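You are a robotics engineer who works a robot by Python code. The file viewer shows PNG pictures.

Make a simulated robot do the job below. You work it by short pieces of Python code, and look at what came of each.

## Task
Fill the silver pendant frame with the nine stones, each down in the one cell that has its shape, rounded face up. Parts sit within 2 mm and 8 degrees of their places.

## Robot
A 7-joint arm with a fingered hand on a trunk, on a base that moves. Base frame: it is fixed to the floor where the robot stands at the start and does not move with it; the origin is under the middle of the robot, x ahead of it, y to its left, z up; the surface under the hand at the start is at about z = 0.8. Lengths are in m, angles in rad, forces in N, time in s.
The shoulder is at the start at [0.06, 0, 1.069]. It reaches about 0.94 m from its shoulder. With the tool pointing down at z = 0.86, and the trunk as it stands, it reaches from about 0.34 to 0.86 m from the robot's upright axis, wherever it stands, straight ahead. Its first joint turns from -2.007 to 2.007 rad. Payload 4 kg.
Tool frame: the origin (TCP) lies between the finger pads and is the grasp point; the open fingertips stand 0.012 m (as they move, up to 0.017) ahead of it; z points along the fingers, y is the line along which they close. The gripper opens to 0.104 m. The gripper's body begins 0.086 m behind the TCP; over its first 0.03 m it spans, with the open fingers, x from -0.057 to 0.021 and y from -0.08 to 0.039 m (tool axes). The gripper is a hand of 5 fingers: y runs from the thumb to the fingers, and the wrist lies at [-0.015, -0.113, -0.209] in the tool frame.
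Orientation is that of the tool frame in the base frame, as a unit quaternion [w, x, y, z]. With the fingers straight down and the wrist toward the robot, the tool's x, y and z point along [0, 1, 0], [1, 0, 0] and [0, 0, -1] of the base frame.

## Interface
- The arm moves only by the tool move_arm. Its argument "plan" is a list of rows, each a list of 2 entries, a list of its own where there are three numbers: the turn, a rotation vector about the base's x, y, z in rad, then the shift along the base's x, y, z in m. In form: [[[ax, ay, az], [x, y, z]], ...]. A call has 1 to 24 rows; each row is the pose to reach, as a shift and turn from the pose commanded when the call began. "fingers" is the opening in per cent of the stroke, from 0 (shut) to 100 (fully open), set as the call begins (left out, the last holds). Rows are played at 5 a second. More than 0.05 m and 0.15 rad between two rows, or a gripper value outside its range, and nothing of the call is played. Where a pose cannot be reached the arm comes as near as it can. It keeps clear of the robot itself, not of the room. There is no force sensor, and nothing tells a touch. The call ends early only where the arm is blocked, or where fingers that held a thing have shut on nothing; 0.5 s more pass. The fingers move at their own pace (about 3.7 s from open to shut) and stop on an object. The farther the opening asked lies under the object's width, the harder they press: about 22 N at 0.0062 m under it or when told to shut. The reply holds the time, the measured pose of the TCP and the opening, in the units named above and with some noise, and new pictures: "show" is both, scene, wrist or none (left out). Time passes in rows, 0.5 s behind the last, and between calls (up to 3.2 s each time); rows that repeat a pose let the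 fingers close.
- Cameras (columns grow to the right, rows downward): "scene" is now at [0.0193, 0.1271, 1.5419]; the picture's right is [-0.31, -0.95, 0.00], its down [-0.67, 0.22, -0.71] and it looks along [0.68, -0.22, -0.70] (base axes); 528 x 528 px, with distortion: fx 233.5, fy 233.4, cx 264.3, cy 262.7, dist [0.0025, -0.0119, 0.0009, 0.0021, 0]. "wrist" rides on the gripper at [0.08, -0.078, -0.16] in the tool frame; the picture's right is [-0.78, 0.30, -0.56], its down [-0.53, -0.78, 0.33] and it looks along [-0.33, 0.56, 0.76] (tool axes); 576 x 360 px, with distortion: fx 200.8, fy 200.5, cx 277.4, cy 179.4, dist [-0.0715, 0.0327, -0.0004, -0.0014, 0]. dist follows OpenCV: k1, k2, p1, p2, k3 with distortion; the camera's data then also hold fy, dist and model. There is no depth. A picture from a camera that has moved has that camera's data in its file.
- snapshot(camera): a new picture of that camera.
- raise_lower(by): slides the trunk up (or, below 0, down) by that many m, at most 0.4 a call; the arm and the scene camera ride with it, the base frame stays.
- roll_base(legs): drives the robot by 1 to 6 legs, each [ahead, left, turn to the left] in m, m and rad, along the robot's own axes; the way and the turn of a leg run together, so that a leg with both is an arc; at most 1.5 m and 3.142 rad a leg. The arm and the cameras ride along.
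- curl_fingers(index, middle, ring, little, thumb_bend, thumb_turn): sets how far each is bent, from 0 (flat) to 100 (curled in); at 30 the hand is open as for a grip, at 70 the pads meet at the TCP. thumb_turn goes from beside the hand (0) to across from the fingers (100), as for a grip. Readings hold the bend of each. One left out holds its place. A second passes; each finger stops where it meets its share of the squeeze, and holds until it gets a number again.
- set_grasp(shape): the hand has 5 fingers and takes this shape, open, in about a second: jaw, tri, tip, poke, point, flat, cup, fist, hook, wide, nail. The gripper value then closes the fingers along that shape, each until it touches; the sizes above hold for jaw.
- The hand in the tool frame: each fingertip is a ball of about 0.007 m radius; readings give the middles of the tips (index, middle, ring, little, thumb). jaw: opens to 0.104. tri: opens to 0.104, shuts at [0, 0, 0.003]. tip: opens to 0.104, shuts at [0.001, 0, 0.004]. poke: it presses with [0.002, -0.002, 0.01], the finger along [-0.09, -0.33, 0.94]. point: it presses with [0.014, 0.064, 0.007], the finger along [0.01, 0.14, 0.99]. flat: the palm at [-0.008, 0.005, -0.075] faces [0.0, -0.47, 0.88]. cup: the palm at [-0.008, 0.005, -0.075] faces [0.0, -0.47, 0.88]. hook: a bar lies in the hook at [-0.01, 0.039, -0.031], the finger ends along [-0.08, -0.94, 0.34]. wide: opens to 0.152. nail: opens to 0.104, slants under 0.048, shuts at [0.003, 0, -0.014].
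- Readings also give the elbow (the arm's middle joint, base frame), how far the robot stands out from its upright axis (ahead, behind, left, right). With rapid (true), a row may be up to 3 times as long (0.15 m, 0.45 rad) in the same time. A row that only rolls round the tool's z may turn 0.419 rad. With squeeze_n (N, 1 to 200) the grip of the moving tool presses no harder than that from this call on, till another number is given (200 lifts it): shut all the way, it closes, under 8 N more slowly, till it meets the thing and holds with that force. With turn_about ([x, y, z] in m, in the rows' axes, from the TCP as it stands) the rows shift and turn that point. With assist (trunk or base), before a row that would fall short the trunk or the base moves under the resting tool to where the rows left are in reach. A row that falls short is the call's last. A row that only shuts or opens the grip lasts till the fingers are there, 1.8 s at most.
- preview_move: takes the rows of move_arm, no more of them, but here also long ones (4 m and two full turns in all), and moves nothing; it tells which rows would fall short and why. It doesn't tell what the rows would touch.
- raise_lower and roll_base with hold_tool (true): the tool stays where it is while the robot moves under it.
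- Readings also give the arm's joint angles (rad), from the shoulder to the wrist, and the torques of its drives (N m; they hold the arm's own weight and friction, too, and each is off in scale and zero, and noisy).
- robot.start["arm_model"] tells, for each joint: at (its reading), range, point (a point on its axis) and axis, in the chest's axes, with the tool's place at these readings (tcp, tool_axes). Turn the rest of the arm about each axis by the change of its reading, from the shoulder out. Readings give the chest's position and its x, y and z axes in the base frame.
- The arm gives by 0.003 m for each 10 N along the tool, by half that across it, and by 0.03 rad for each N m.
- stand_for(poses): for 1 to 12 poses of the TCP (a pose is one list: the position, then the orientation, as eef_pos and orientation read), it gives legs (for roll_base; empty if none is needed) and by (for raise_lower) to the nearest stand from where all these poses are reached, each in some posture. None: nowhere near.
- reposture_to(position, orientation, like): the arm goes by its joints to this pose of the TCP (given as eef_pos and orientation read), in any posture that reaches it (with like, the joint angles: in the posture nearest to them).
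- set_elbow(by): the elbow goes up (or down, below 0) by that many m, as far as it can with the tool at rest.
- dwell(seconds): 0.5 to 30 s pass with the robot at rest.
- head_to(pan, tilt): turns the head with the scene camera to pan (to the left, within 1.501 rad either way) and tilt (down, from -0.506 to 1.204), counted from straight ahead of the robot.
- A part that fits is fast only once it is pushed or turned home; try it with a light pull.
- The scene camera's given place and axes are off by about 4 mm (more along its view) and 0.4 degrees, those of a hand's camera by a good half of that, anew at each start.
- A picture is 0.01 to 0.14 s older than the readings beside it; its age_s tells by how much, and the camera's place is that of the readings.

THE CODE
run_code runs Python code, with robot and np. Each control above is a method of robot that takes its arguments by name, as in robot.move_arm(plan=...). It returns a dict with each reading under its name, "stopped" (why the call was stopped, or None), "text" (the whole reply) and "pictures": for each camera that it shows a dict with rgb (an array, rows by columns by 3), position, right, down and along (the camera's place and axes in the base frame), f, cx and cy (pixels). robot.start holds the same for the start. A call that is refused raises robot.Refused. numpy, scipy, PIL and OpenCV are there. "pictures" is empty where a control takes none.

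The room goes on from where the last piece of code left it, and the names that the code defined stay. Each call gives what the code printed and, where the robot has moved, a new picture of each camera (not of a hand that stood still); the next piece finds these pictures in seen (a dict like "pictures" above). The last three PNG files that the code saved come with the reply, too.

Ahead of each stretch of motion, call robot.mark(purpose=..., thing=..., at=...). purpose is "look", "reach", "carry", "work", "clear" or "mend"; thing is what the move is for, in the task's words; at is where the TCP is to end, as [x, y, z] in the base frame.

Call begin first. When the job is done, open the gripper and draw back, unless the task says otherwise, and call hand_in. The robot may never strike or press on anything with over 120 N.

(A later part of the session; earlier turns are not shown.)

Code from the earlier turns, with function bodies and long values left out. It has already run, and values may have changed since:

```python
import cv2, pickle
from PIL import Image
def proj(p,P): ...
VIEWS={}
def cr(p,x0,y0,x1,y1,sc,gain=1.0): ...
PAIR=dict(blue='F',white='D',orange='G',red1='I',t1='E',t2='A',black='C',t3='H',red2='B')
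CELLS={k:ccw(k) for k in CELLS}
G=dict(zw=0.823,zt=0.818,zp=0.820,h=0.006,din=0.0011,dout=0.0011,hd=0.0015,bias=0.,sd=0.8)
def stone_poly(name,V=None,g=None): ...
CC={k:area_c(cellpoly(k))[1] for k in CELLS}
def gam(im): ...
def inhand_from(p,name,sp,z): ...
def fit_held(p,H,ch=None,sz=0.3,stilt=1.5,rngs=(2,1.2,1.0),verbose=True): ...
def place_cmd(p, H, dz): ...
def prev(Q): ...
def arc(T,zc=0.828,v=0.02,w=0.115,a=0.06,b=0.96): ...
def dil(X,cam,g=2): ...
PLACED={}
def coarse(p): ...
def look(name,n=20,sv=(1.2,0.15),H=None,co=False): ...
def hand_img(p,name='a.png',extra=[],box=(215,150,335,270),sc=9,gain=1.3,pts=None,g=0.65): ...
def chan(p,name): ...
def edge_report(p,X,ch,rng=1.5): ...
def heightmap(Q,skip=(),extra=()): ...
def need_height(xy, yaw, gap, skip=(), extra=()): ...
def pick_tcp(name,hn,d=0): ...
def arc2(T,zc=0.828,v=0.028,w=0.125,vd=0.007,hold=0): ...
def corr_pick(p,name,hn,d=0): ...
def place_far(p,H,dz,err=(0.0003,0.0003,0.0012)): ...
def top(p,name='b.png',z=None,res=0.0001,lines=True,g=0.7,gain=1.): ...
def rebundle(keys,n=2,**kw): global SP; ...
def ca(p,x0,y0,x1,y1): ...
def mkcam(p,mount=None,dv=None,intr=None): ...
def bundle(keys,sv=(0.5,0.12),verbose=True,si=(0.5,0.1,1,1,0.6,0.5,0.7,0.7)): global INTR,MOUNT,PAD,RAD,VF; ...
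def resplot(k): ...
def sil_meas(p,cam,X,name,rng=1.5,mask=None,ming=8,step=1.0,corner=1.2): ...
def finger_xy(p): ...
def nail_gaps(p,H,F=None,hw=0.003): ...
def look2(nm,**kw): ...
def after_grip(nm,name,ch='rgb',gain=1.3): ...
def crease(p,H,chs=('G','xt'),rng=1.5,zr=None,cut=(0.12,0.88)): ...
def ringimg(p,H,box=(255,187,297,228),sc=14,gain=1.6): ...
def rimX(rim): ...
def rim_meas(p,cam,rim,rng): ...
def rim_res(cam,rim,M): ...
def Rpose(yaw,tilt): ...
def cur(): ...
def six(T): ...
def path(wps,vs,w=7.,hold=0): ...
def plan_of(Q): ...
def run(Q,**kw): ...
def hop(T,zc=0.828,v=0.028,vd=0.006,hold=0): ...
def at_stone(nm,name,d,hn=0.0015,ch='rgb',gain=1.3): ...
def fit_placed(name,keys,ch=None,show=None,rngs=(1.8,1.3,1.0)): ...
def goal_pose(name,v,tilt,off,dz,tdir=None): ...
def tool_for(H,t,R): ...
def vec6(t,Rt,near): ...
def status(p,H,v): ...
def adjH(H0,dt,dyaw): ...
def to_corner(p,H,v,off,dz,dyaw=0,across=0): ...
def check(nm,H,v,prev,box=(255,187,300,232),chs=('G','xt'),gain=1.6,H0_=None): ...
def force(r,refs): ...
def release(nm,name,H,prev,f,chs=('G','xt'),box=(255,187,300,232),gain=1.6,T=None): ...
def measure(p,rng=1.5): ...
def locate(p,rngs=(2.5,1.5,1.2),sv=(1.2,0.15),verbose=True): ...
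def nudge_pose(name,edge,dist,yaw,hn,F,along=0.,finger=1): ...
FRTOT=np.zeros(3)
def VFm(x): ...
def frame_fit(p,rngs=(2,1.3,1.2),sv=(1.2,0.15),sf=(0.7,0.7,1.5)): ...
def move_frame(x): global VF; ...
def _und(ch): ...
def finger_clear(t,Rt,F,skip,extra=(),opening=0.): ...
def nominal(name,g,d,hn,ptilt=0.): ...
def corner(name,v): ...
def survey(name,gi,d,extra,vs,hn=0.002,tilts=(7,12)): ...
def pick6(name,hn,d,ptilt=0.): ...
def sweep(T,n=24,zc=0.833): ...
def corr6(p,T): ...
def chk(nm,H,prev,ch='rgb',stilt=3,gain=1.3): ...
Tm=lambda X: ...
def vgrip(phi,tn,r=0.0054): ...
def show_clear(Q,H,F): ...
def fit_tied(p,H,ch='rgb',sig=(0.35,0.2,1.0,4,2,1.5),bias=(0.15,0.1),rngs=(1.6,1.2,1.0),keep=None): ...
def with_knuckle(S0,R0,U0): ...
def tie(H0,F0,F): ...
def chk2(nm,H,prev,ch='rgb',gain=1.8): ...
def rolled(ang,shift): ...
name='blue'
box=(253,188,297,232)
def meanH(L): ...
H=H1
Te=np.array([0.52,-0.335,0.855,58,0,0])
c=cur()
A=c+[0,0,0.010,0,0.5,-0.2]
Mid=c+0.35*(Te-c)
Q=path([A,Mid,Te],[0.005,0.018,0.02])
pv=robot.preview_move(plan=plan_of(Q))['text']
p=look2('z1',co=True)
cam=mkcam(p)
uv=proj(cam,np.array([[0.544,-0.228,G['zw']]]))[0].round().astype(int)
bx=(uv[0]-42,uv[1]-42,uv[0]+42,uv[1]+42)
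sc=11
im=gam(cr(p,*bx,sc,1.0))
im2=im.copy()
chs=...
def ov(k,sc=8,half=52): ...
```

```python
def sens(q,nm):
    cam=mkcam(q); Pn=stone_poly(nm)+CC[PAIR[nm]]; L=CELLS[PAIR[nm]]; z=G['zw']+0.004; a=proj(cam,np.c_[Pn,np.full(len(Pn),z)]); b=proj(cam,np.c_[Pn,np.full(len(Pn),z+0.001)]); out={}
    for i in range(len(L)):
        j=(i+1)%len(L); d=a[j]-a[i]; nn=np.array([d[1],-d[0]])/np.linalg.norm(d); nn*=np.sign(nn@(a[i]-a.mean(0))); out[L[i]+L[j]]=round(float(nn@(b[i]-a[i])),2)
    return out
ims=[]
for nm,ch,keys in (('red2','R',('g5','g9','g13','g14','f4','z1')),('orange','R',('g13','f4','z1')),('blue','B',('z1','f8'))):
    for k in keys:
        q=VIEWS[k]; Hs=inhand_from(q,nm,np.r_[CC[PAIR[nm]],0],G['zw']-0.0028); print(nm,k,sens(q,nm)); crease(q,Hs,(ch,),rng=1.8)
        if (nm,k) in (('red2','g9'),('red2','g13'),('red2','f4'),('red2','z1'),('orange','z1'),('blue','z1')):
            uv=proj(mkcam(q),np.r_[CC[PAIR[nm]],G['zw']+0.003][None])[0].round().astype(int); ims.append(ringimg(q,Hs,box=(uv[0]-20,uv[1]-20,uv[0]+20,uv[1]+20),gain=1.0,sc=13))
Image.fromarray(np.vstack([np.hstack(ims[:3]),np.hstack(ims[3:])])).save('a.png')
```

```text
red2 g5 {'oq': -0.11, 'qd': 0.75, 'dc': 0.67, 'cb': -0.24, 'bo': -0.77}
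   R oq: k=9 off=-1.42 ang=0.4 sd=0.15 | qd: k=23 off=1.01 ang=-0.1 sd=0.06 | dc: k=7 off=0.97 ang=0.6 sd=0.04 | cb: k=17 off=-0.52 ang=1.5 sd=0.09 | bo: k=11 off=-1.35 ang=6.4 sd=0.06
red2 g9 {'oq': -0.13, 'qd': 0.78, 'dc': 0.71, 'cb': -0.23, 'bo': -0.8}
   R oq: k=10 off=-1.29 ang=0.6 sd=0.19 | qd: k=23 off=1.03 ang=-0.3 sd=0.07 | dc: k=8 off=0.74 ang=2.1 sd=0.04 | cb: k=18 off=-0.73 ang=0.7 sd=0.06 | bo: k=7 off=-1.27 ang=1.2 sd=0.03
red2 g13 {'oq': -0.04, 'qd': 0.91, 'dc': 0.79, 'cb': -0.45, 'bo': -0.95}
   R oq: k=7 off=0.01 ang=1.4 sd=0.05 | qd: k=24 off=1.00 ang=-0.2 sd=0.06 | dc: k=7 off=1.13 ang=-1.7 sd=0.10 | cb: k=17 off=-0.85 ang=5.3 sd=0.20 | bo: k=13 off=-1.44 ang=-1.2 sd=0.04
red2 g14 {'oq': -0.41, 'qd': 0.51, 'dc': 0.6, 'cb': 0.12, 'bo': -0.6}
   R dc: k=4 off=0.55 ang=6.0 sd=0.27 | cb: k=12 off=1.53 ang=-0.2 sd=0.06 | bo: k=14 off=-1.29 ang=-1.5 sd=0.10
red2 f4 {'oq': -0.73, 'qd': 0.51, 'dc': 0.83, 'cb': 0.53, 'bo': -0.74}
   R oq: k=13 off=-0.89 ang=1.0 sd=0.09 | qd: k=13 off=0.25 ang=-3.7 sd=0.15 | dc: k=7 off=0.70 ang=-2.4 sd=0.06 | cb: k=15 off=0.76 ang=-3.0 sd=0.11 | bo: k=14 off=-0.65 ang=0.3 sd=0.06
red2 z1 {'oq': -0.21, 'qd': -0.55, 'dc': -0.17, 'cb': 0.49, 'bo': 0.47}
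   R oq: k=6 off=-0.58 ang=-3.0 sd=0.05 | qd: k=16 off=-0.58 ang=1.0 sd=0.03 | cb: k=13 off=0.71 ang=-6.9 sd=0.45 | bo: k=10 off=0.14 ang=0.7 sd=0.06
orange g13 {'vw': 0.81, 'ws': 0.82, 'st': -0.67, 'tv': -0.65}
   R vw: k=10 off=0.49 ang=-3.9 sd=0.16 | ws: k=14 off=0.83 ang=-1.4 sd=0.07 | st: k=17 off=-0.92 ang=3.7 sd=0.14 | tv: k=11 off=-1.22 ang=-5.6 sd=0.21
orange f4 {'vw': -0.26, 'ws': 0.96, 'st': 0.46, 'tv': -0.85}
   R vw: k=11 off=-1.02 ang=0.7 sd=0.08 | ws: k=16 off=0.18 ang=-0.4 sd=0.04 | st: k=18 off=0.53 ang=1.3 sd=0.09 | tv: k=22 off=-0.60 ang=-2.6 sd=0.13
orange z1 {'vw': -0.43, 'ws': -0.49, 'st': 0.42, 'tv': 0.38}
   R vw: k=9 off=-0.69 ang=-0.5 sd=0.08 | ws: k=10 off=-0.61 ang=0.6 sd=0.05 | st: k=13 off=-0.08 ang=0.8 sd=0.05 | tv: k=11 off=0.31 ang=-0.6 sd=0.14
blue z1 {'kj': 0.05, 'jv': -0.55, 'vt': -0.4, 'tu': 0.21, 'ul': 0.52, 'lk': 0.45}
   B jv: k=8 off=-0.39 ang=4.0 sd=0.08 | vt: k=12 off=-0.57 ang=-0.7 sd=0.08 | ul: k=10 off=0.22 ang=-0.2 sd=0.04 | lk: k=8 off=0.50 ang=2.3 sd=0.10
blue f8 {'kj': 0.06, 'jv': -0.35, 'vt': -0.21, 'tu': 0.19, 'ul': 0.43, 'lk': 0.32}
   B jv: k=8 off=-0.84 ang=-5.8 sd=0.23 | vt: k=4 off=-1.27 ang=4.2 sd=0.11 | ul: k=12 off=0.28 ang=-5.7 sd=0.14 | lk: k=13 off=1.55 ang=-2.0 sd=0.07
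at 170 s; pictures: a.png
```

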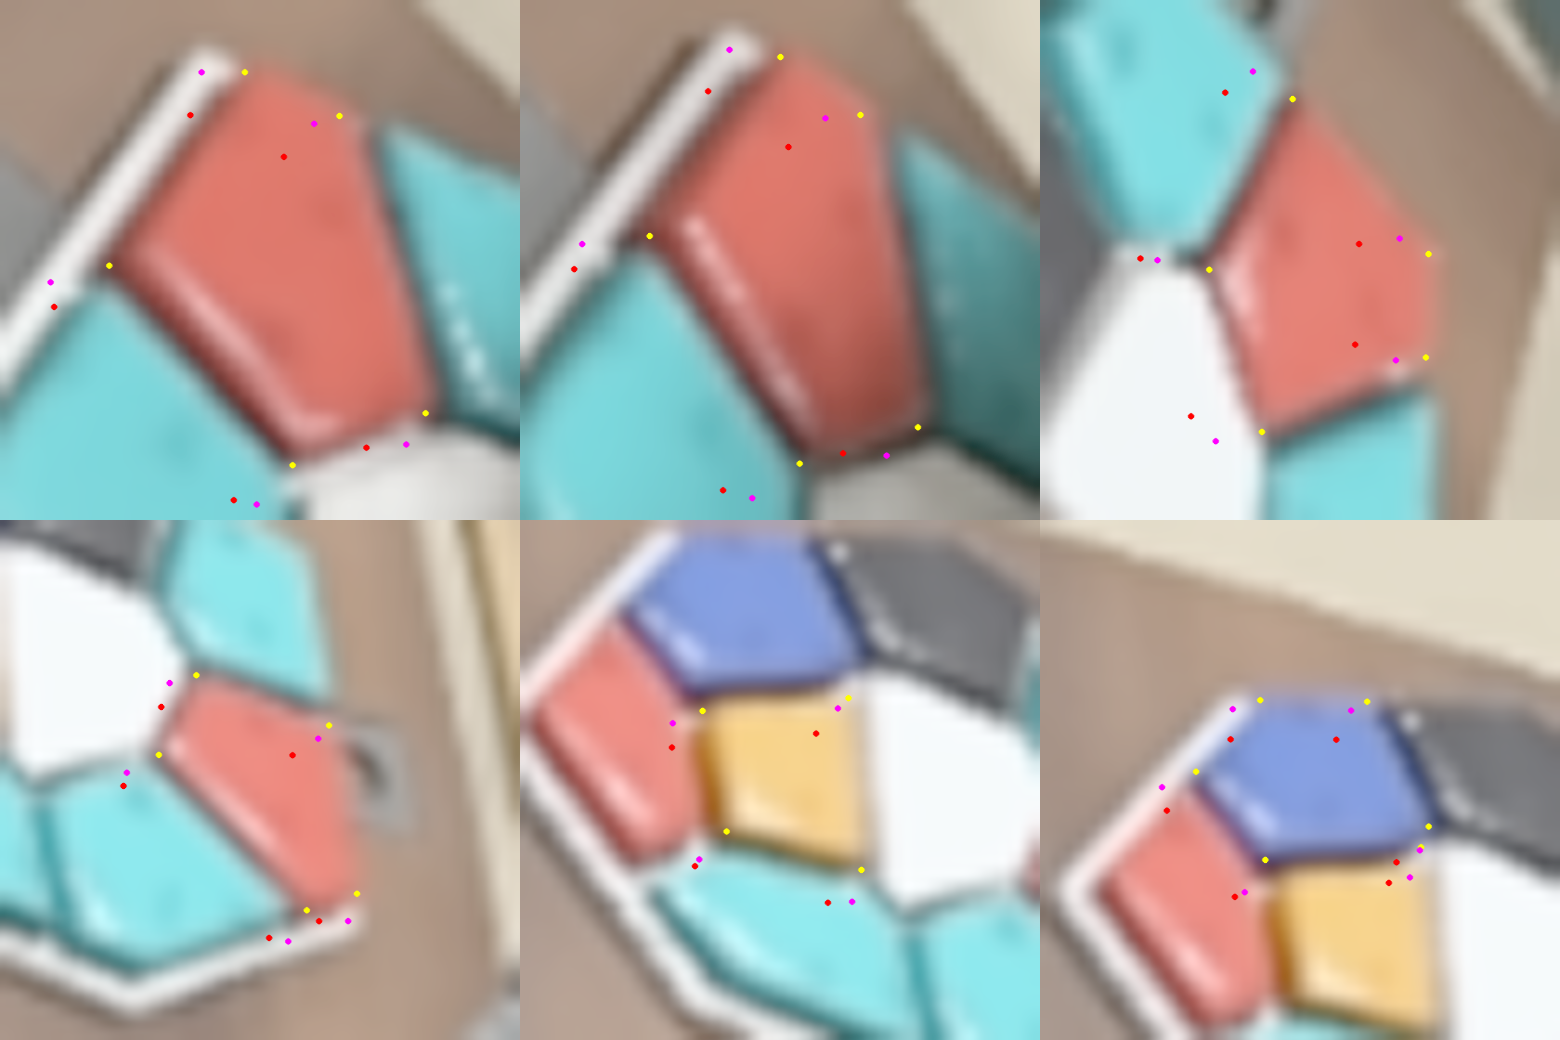

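```python
Te=np.array([0.47,-0.335,0.93,35,0,0])
robot.mark(purpose='clear',thing='silver pendant frame',at=Te[:3].tolist())
Q=path([Te],0.013,w=5)
pv=robot.preview_move(plan=plan_of(Q))['text']; assert pv.startswith('every row'),pv
r=run(Q,fingers=100)
s=robot.snapshot(camera='scene')['pictures']['scene']['rgb']; s0=robot.start['pictures']['scene']['rgb']
print(robot.start['head pan, tilt'] if 'head pan, tilt' in robot.start else None, r['head pan, tilt'])
Image.fromarray(np.vstack([cv2.resize(np.array(a,np.uint8)[195:335,230:490],None,fx=5,fy=5,interpolation=cv2.INTER_CUBIC) for a in (s0,s)])).save('a.png')
```

```text
t 171.8 stopped None pos [0.4713, -0.3367, 0.9314] err mm [ 1.3 -1.7  1.4] rot err deg [ 0.05  0.1  -0.18] w 0.1039
  bend [30.0, 93.0, 95.0, 96.0, 30.0, 97.0] tips [[0.0003, 0.0583, 0.0022], [-0.0078, -0.0038, -0.0468], [-0.0251, -0.0065, -0.0549], [-0.0361, -0.0072, -0.0625], [0.0003, -0.0593, 0.0023]] 
  q [1.344, 0.838, 0.705, 1.426, 0.171, 0.937, -1.552] tau [0.51, -17.33, 3.83, -5.47, 0.85, -0.04, 0.09] chest [0.0016, -0.0005, 1.0692] base [-0.0001, -0.0015, 0.005]
[-0.316, 0.78] [-0.316, 0.78]
at 172 s; pictures: scene, wrist, a.png
```

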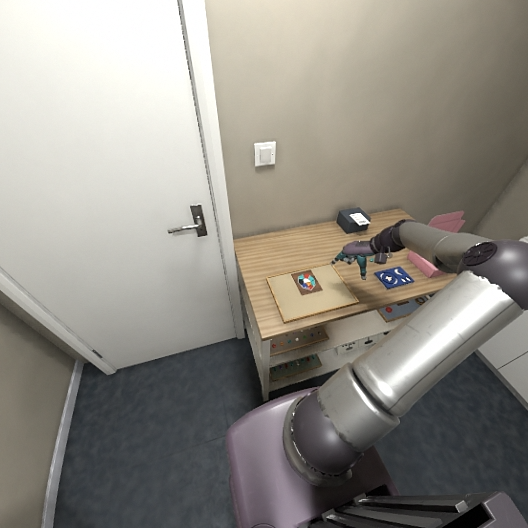

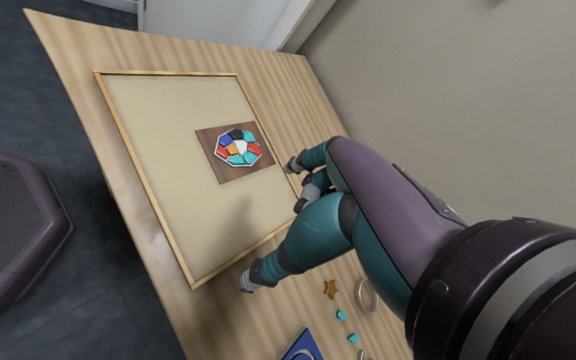

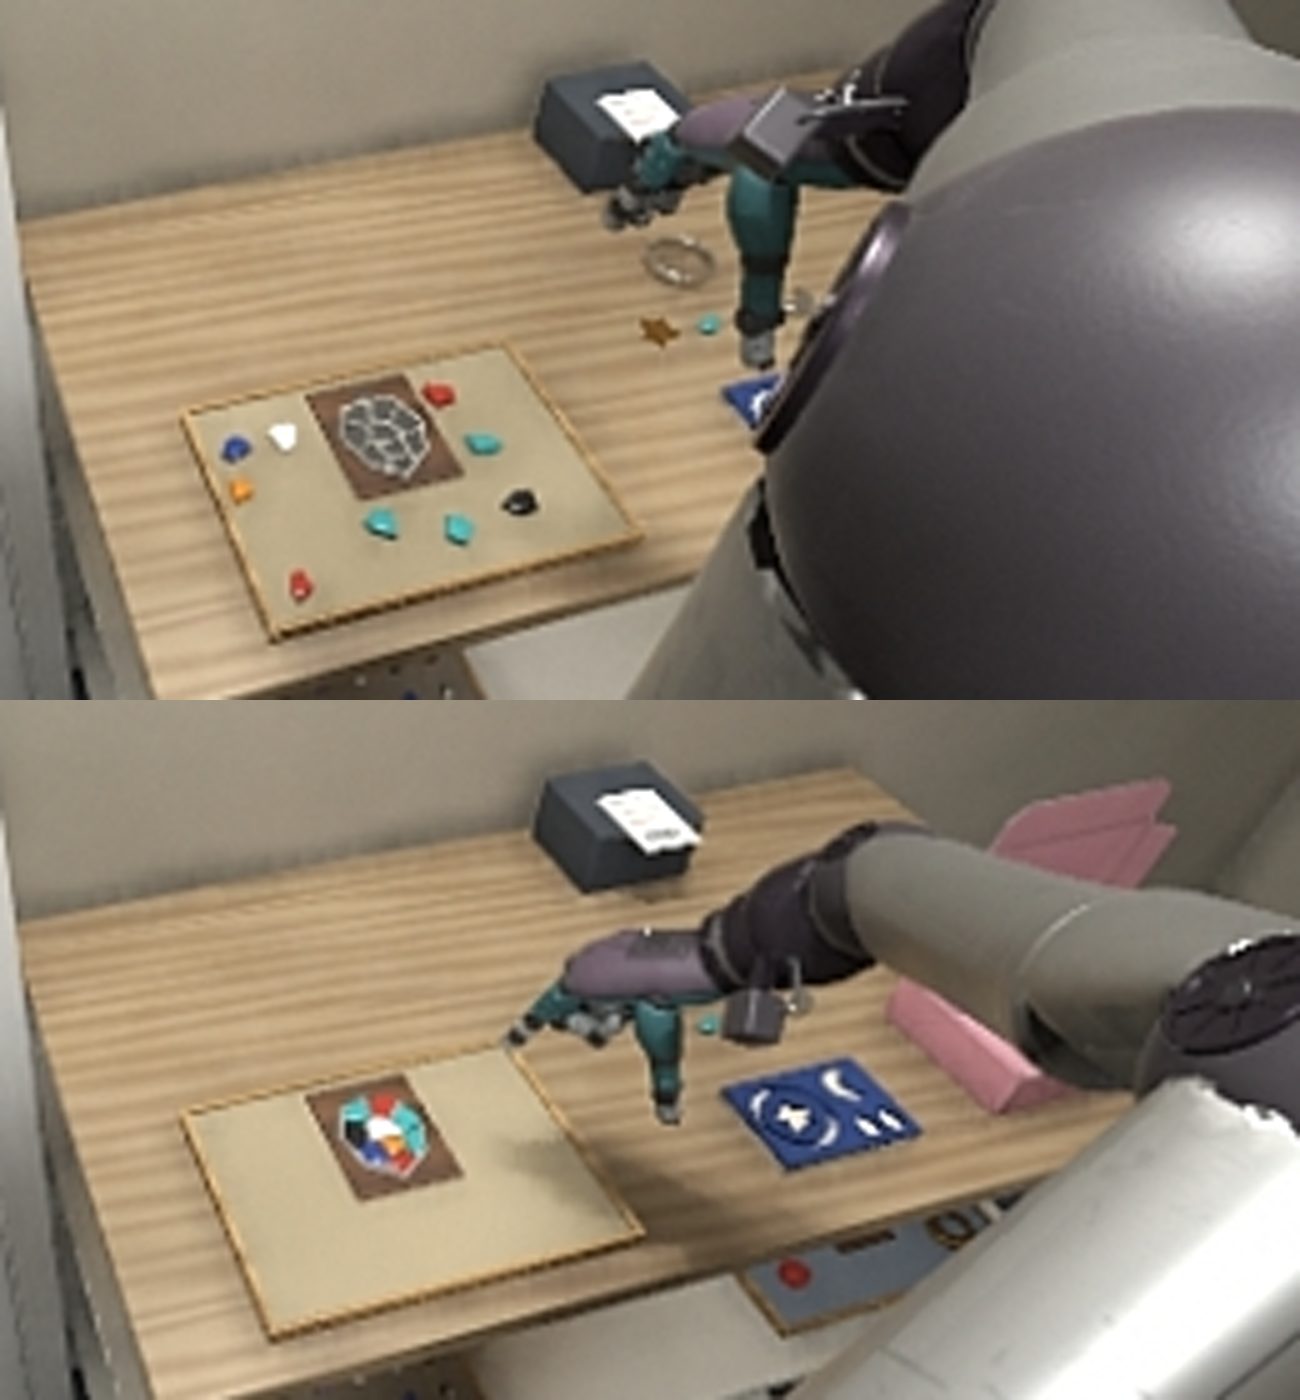

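```python
p=look2('z2',co=True)
Image.fromarray(ov('z2',sc=13,half=34)).save('a.png')
```

```text
settled err mm [ 1.03 -0.62  1.17] deg [ 0.1  -0.05 -0.26]
[-6.  0.  0.  0.  0.  0.]
dv [-1.09  0.96 -0.91 -0.01  0.12  0.12] n 22 281 ridge 0.057 cost 0.1 stone pts {}
  frame-only shift [-0.02  0.07] ridge 0.032
vision tcp [ 0.4699 -0.3346  0.9303] err [-0.09  0.4   0.25] rot [ 0.09  0.07 -0.14]
at 172 s; pictures: a.png
```

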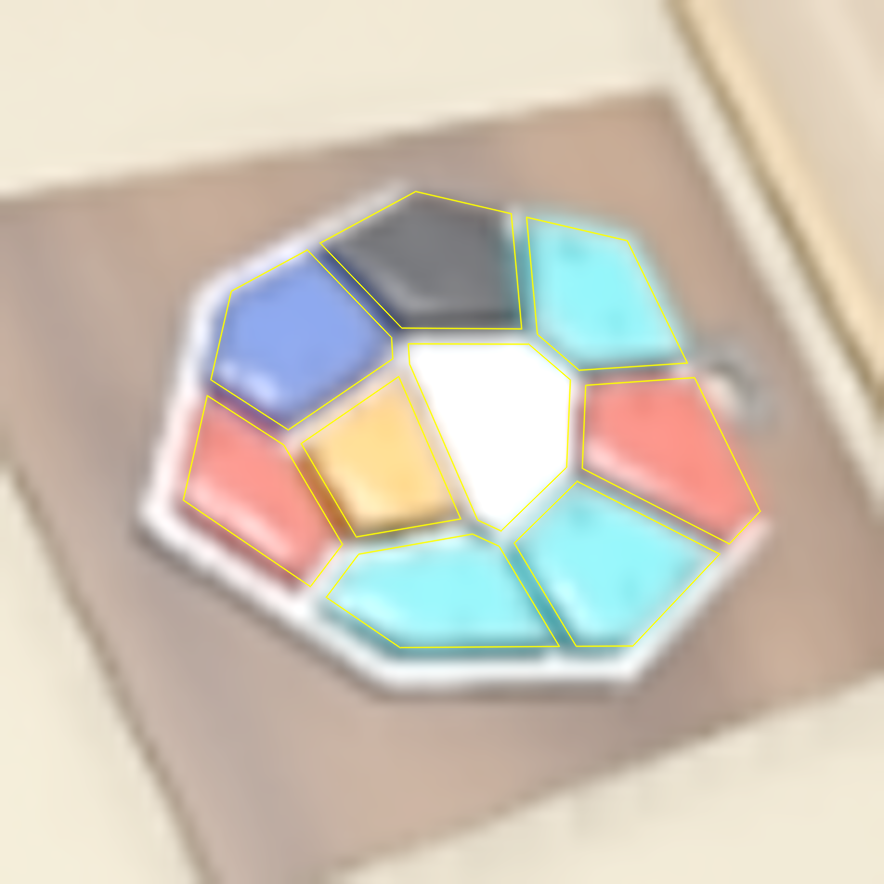

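Request:
hand_in()

```text
Handed in.
```

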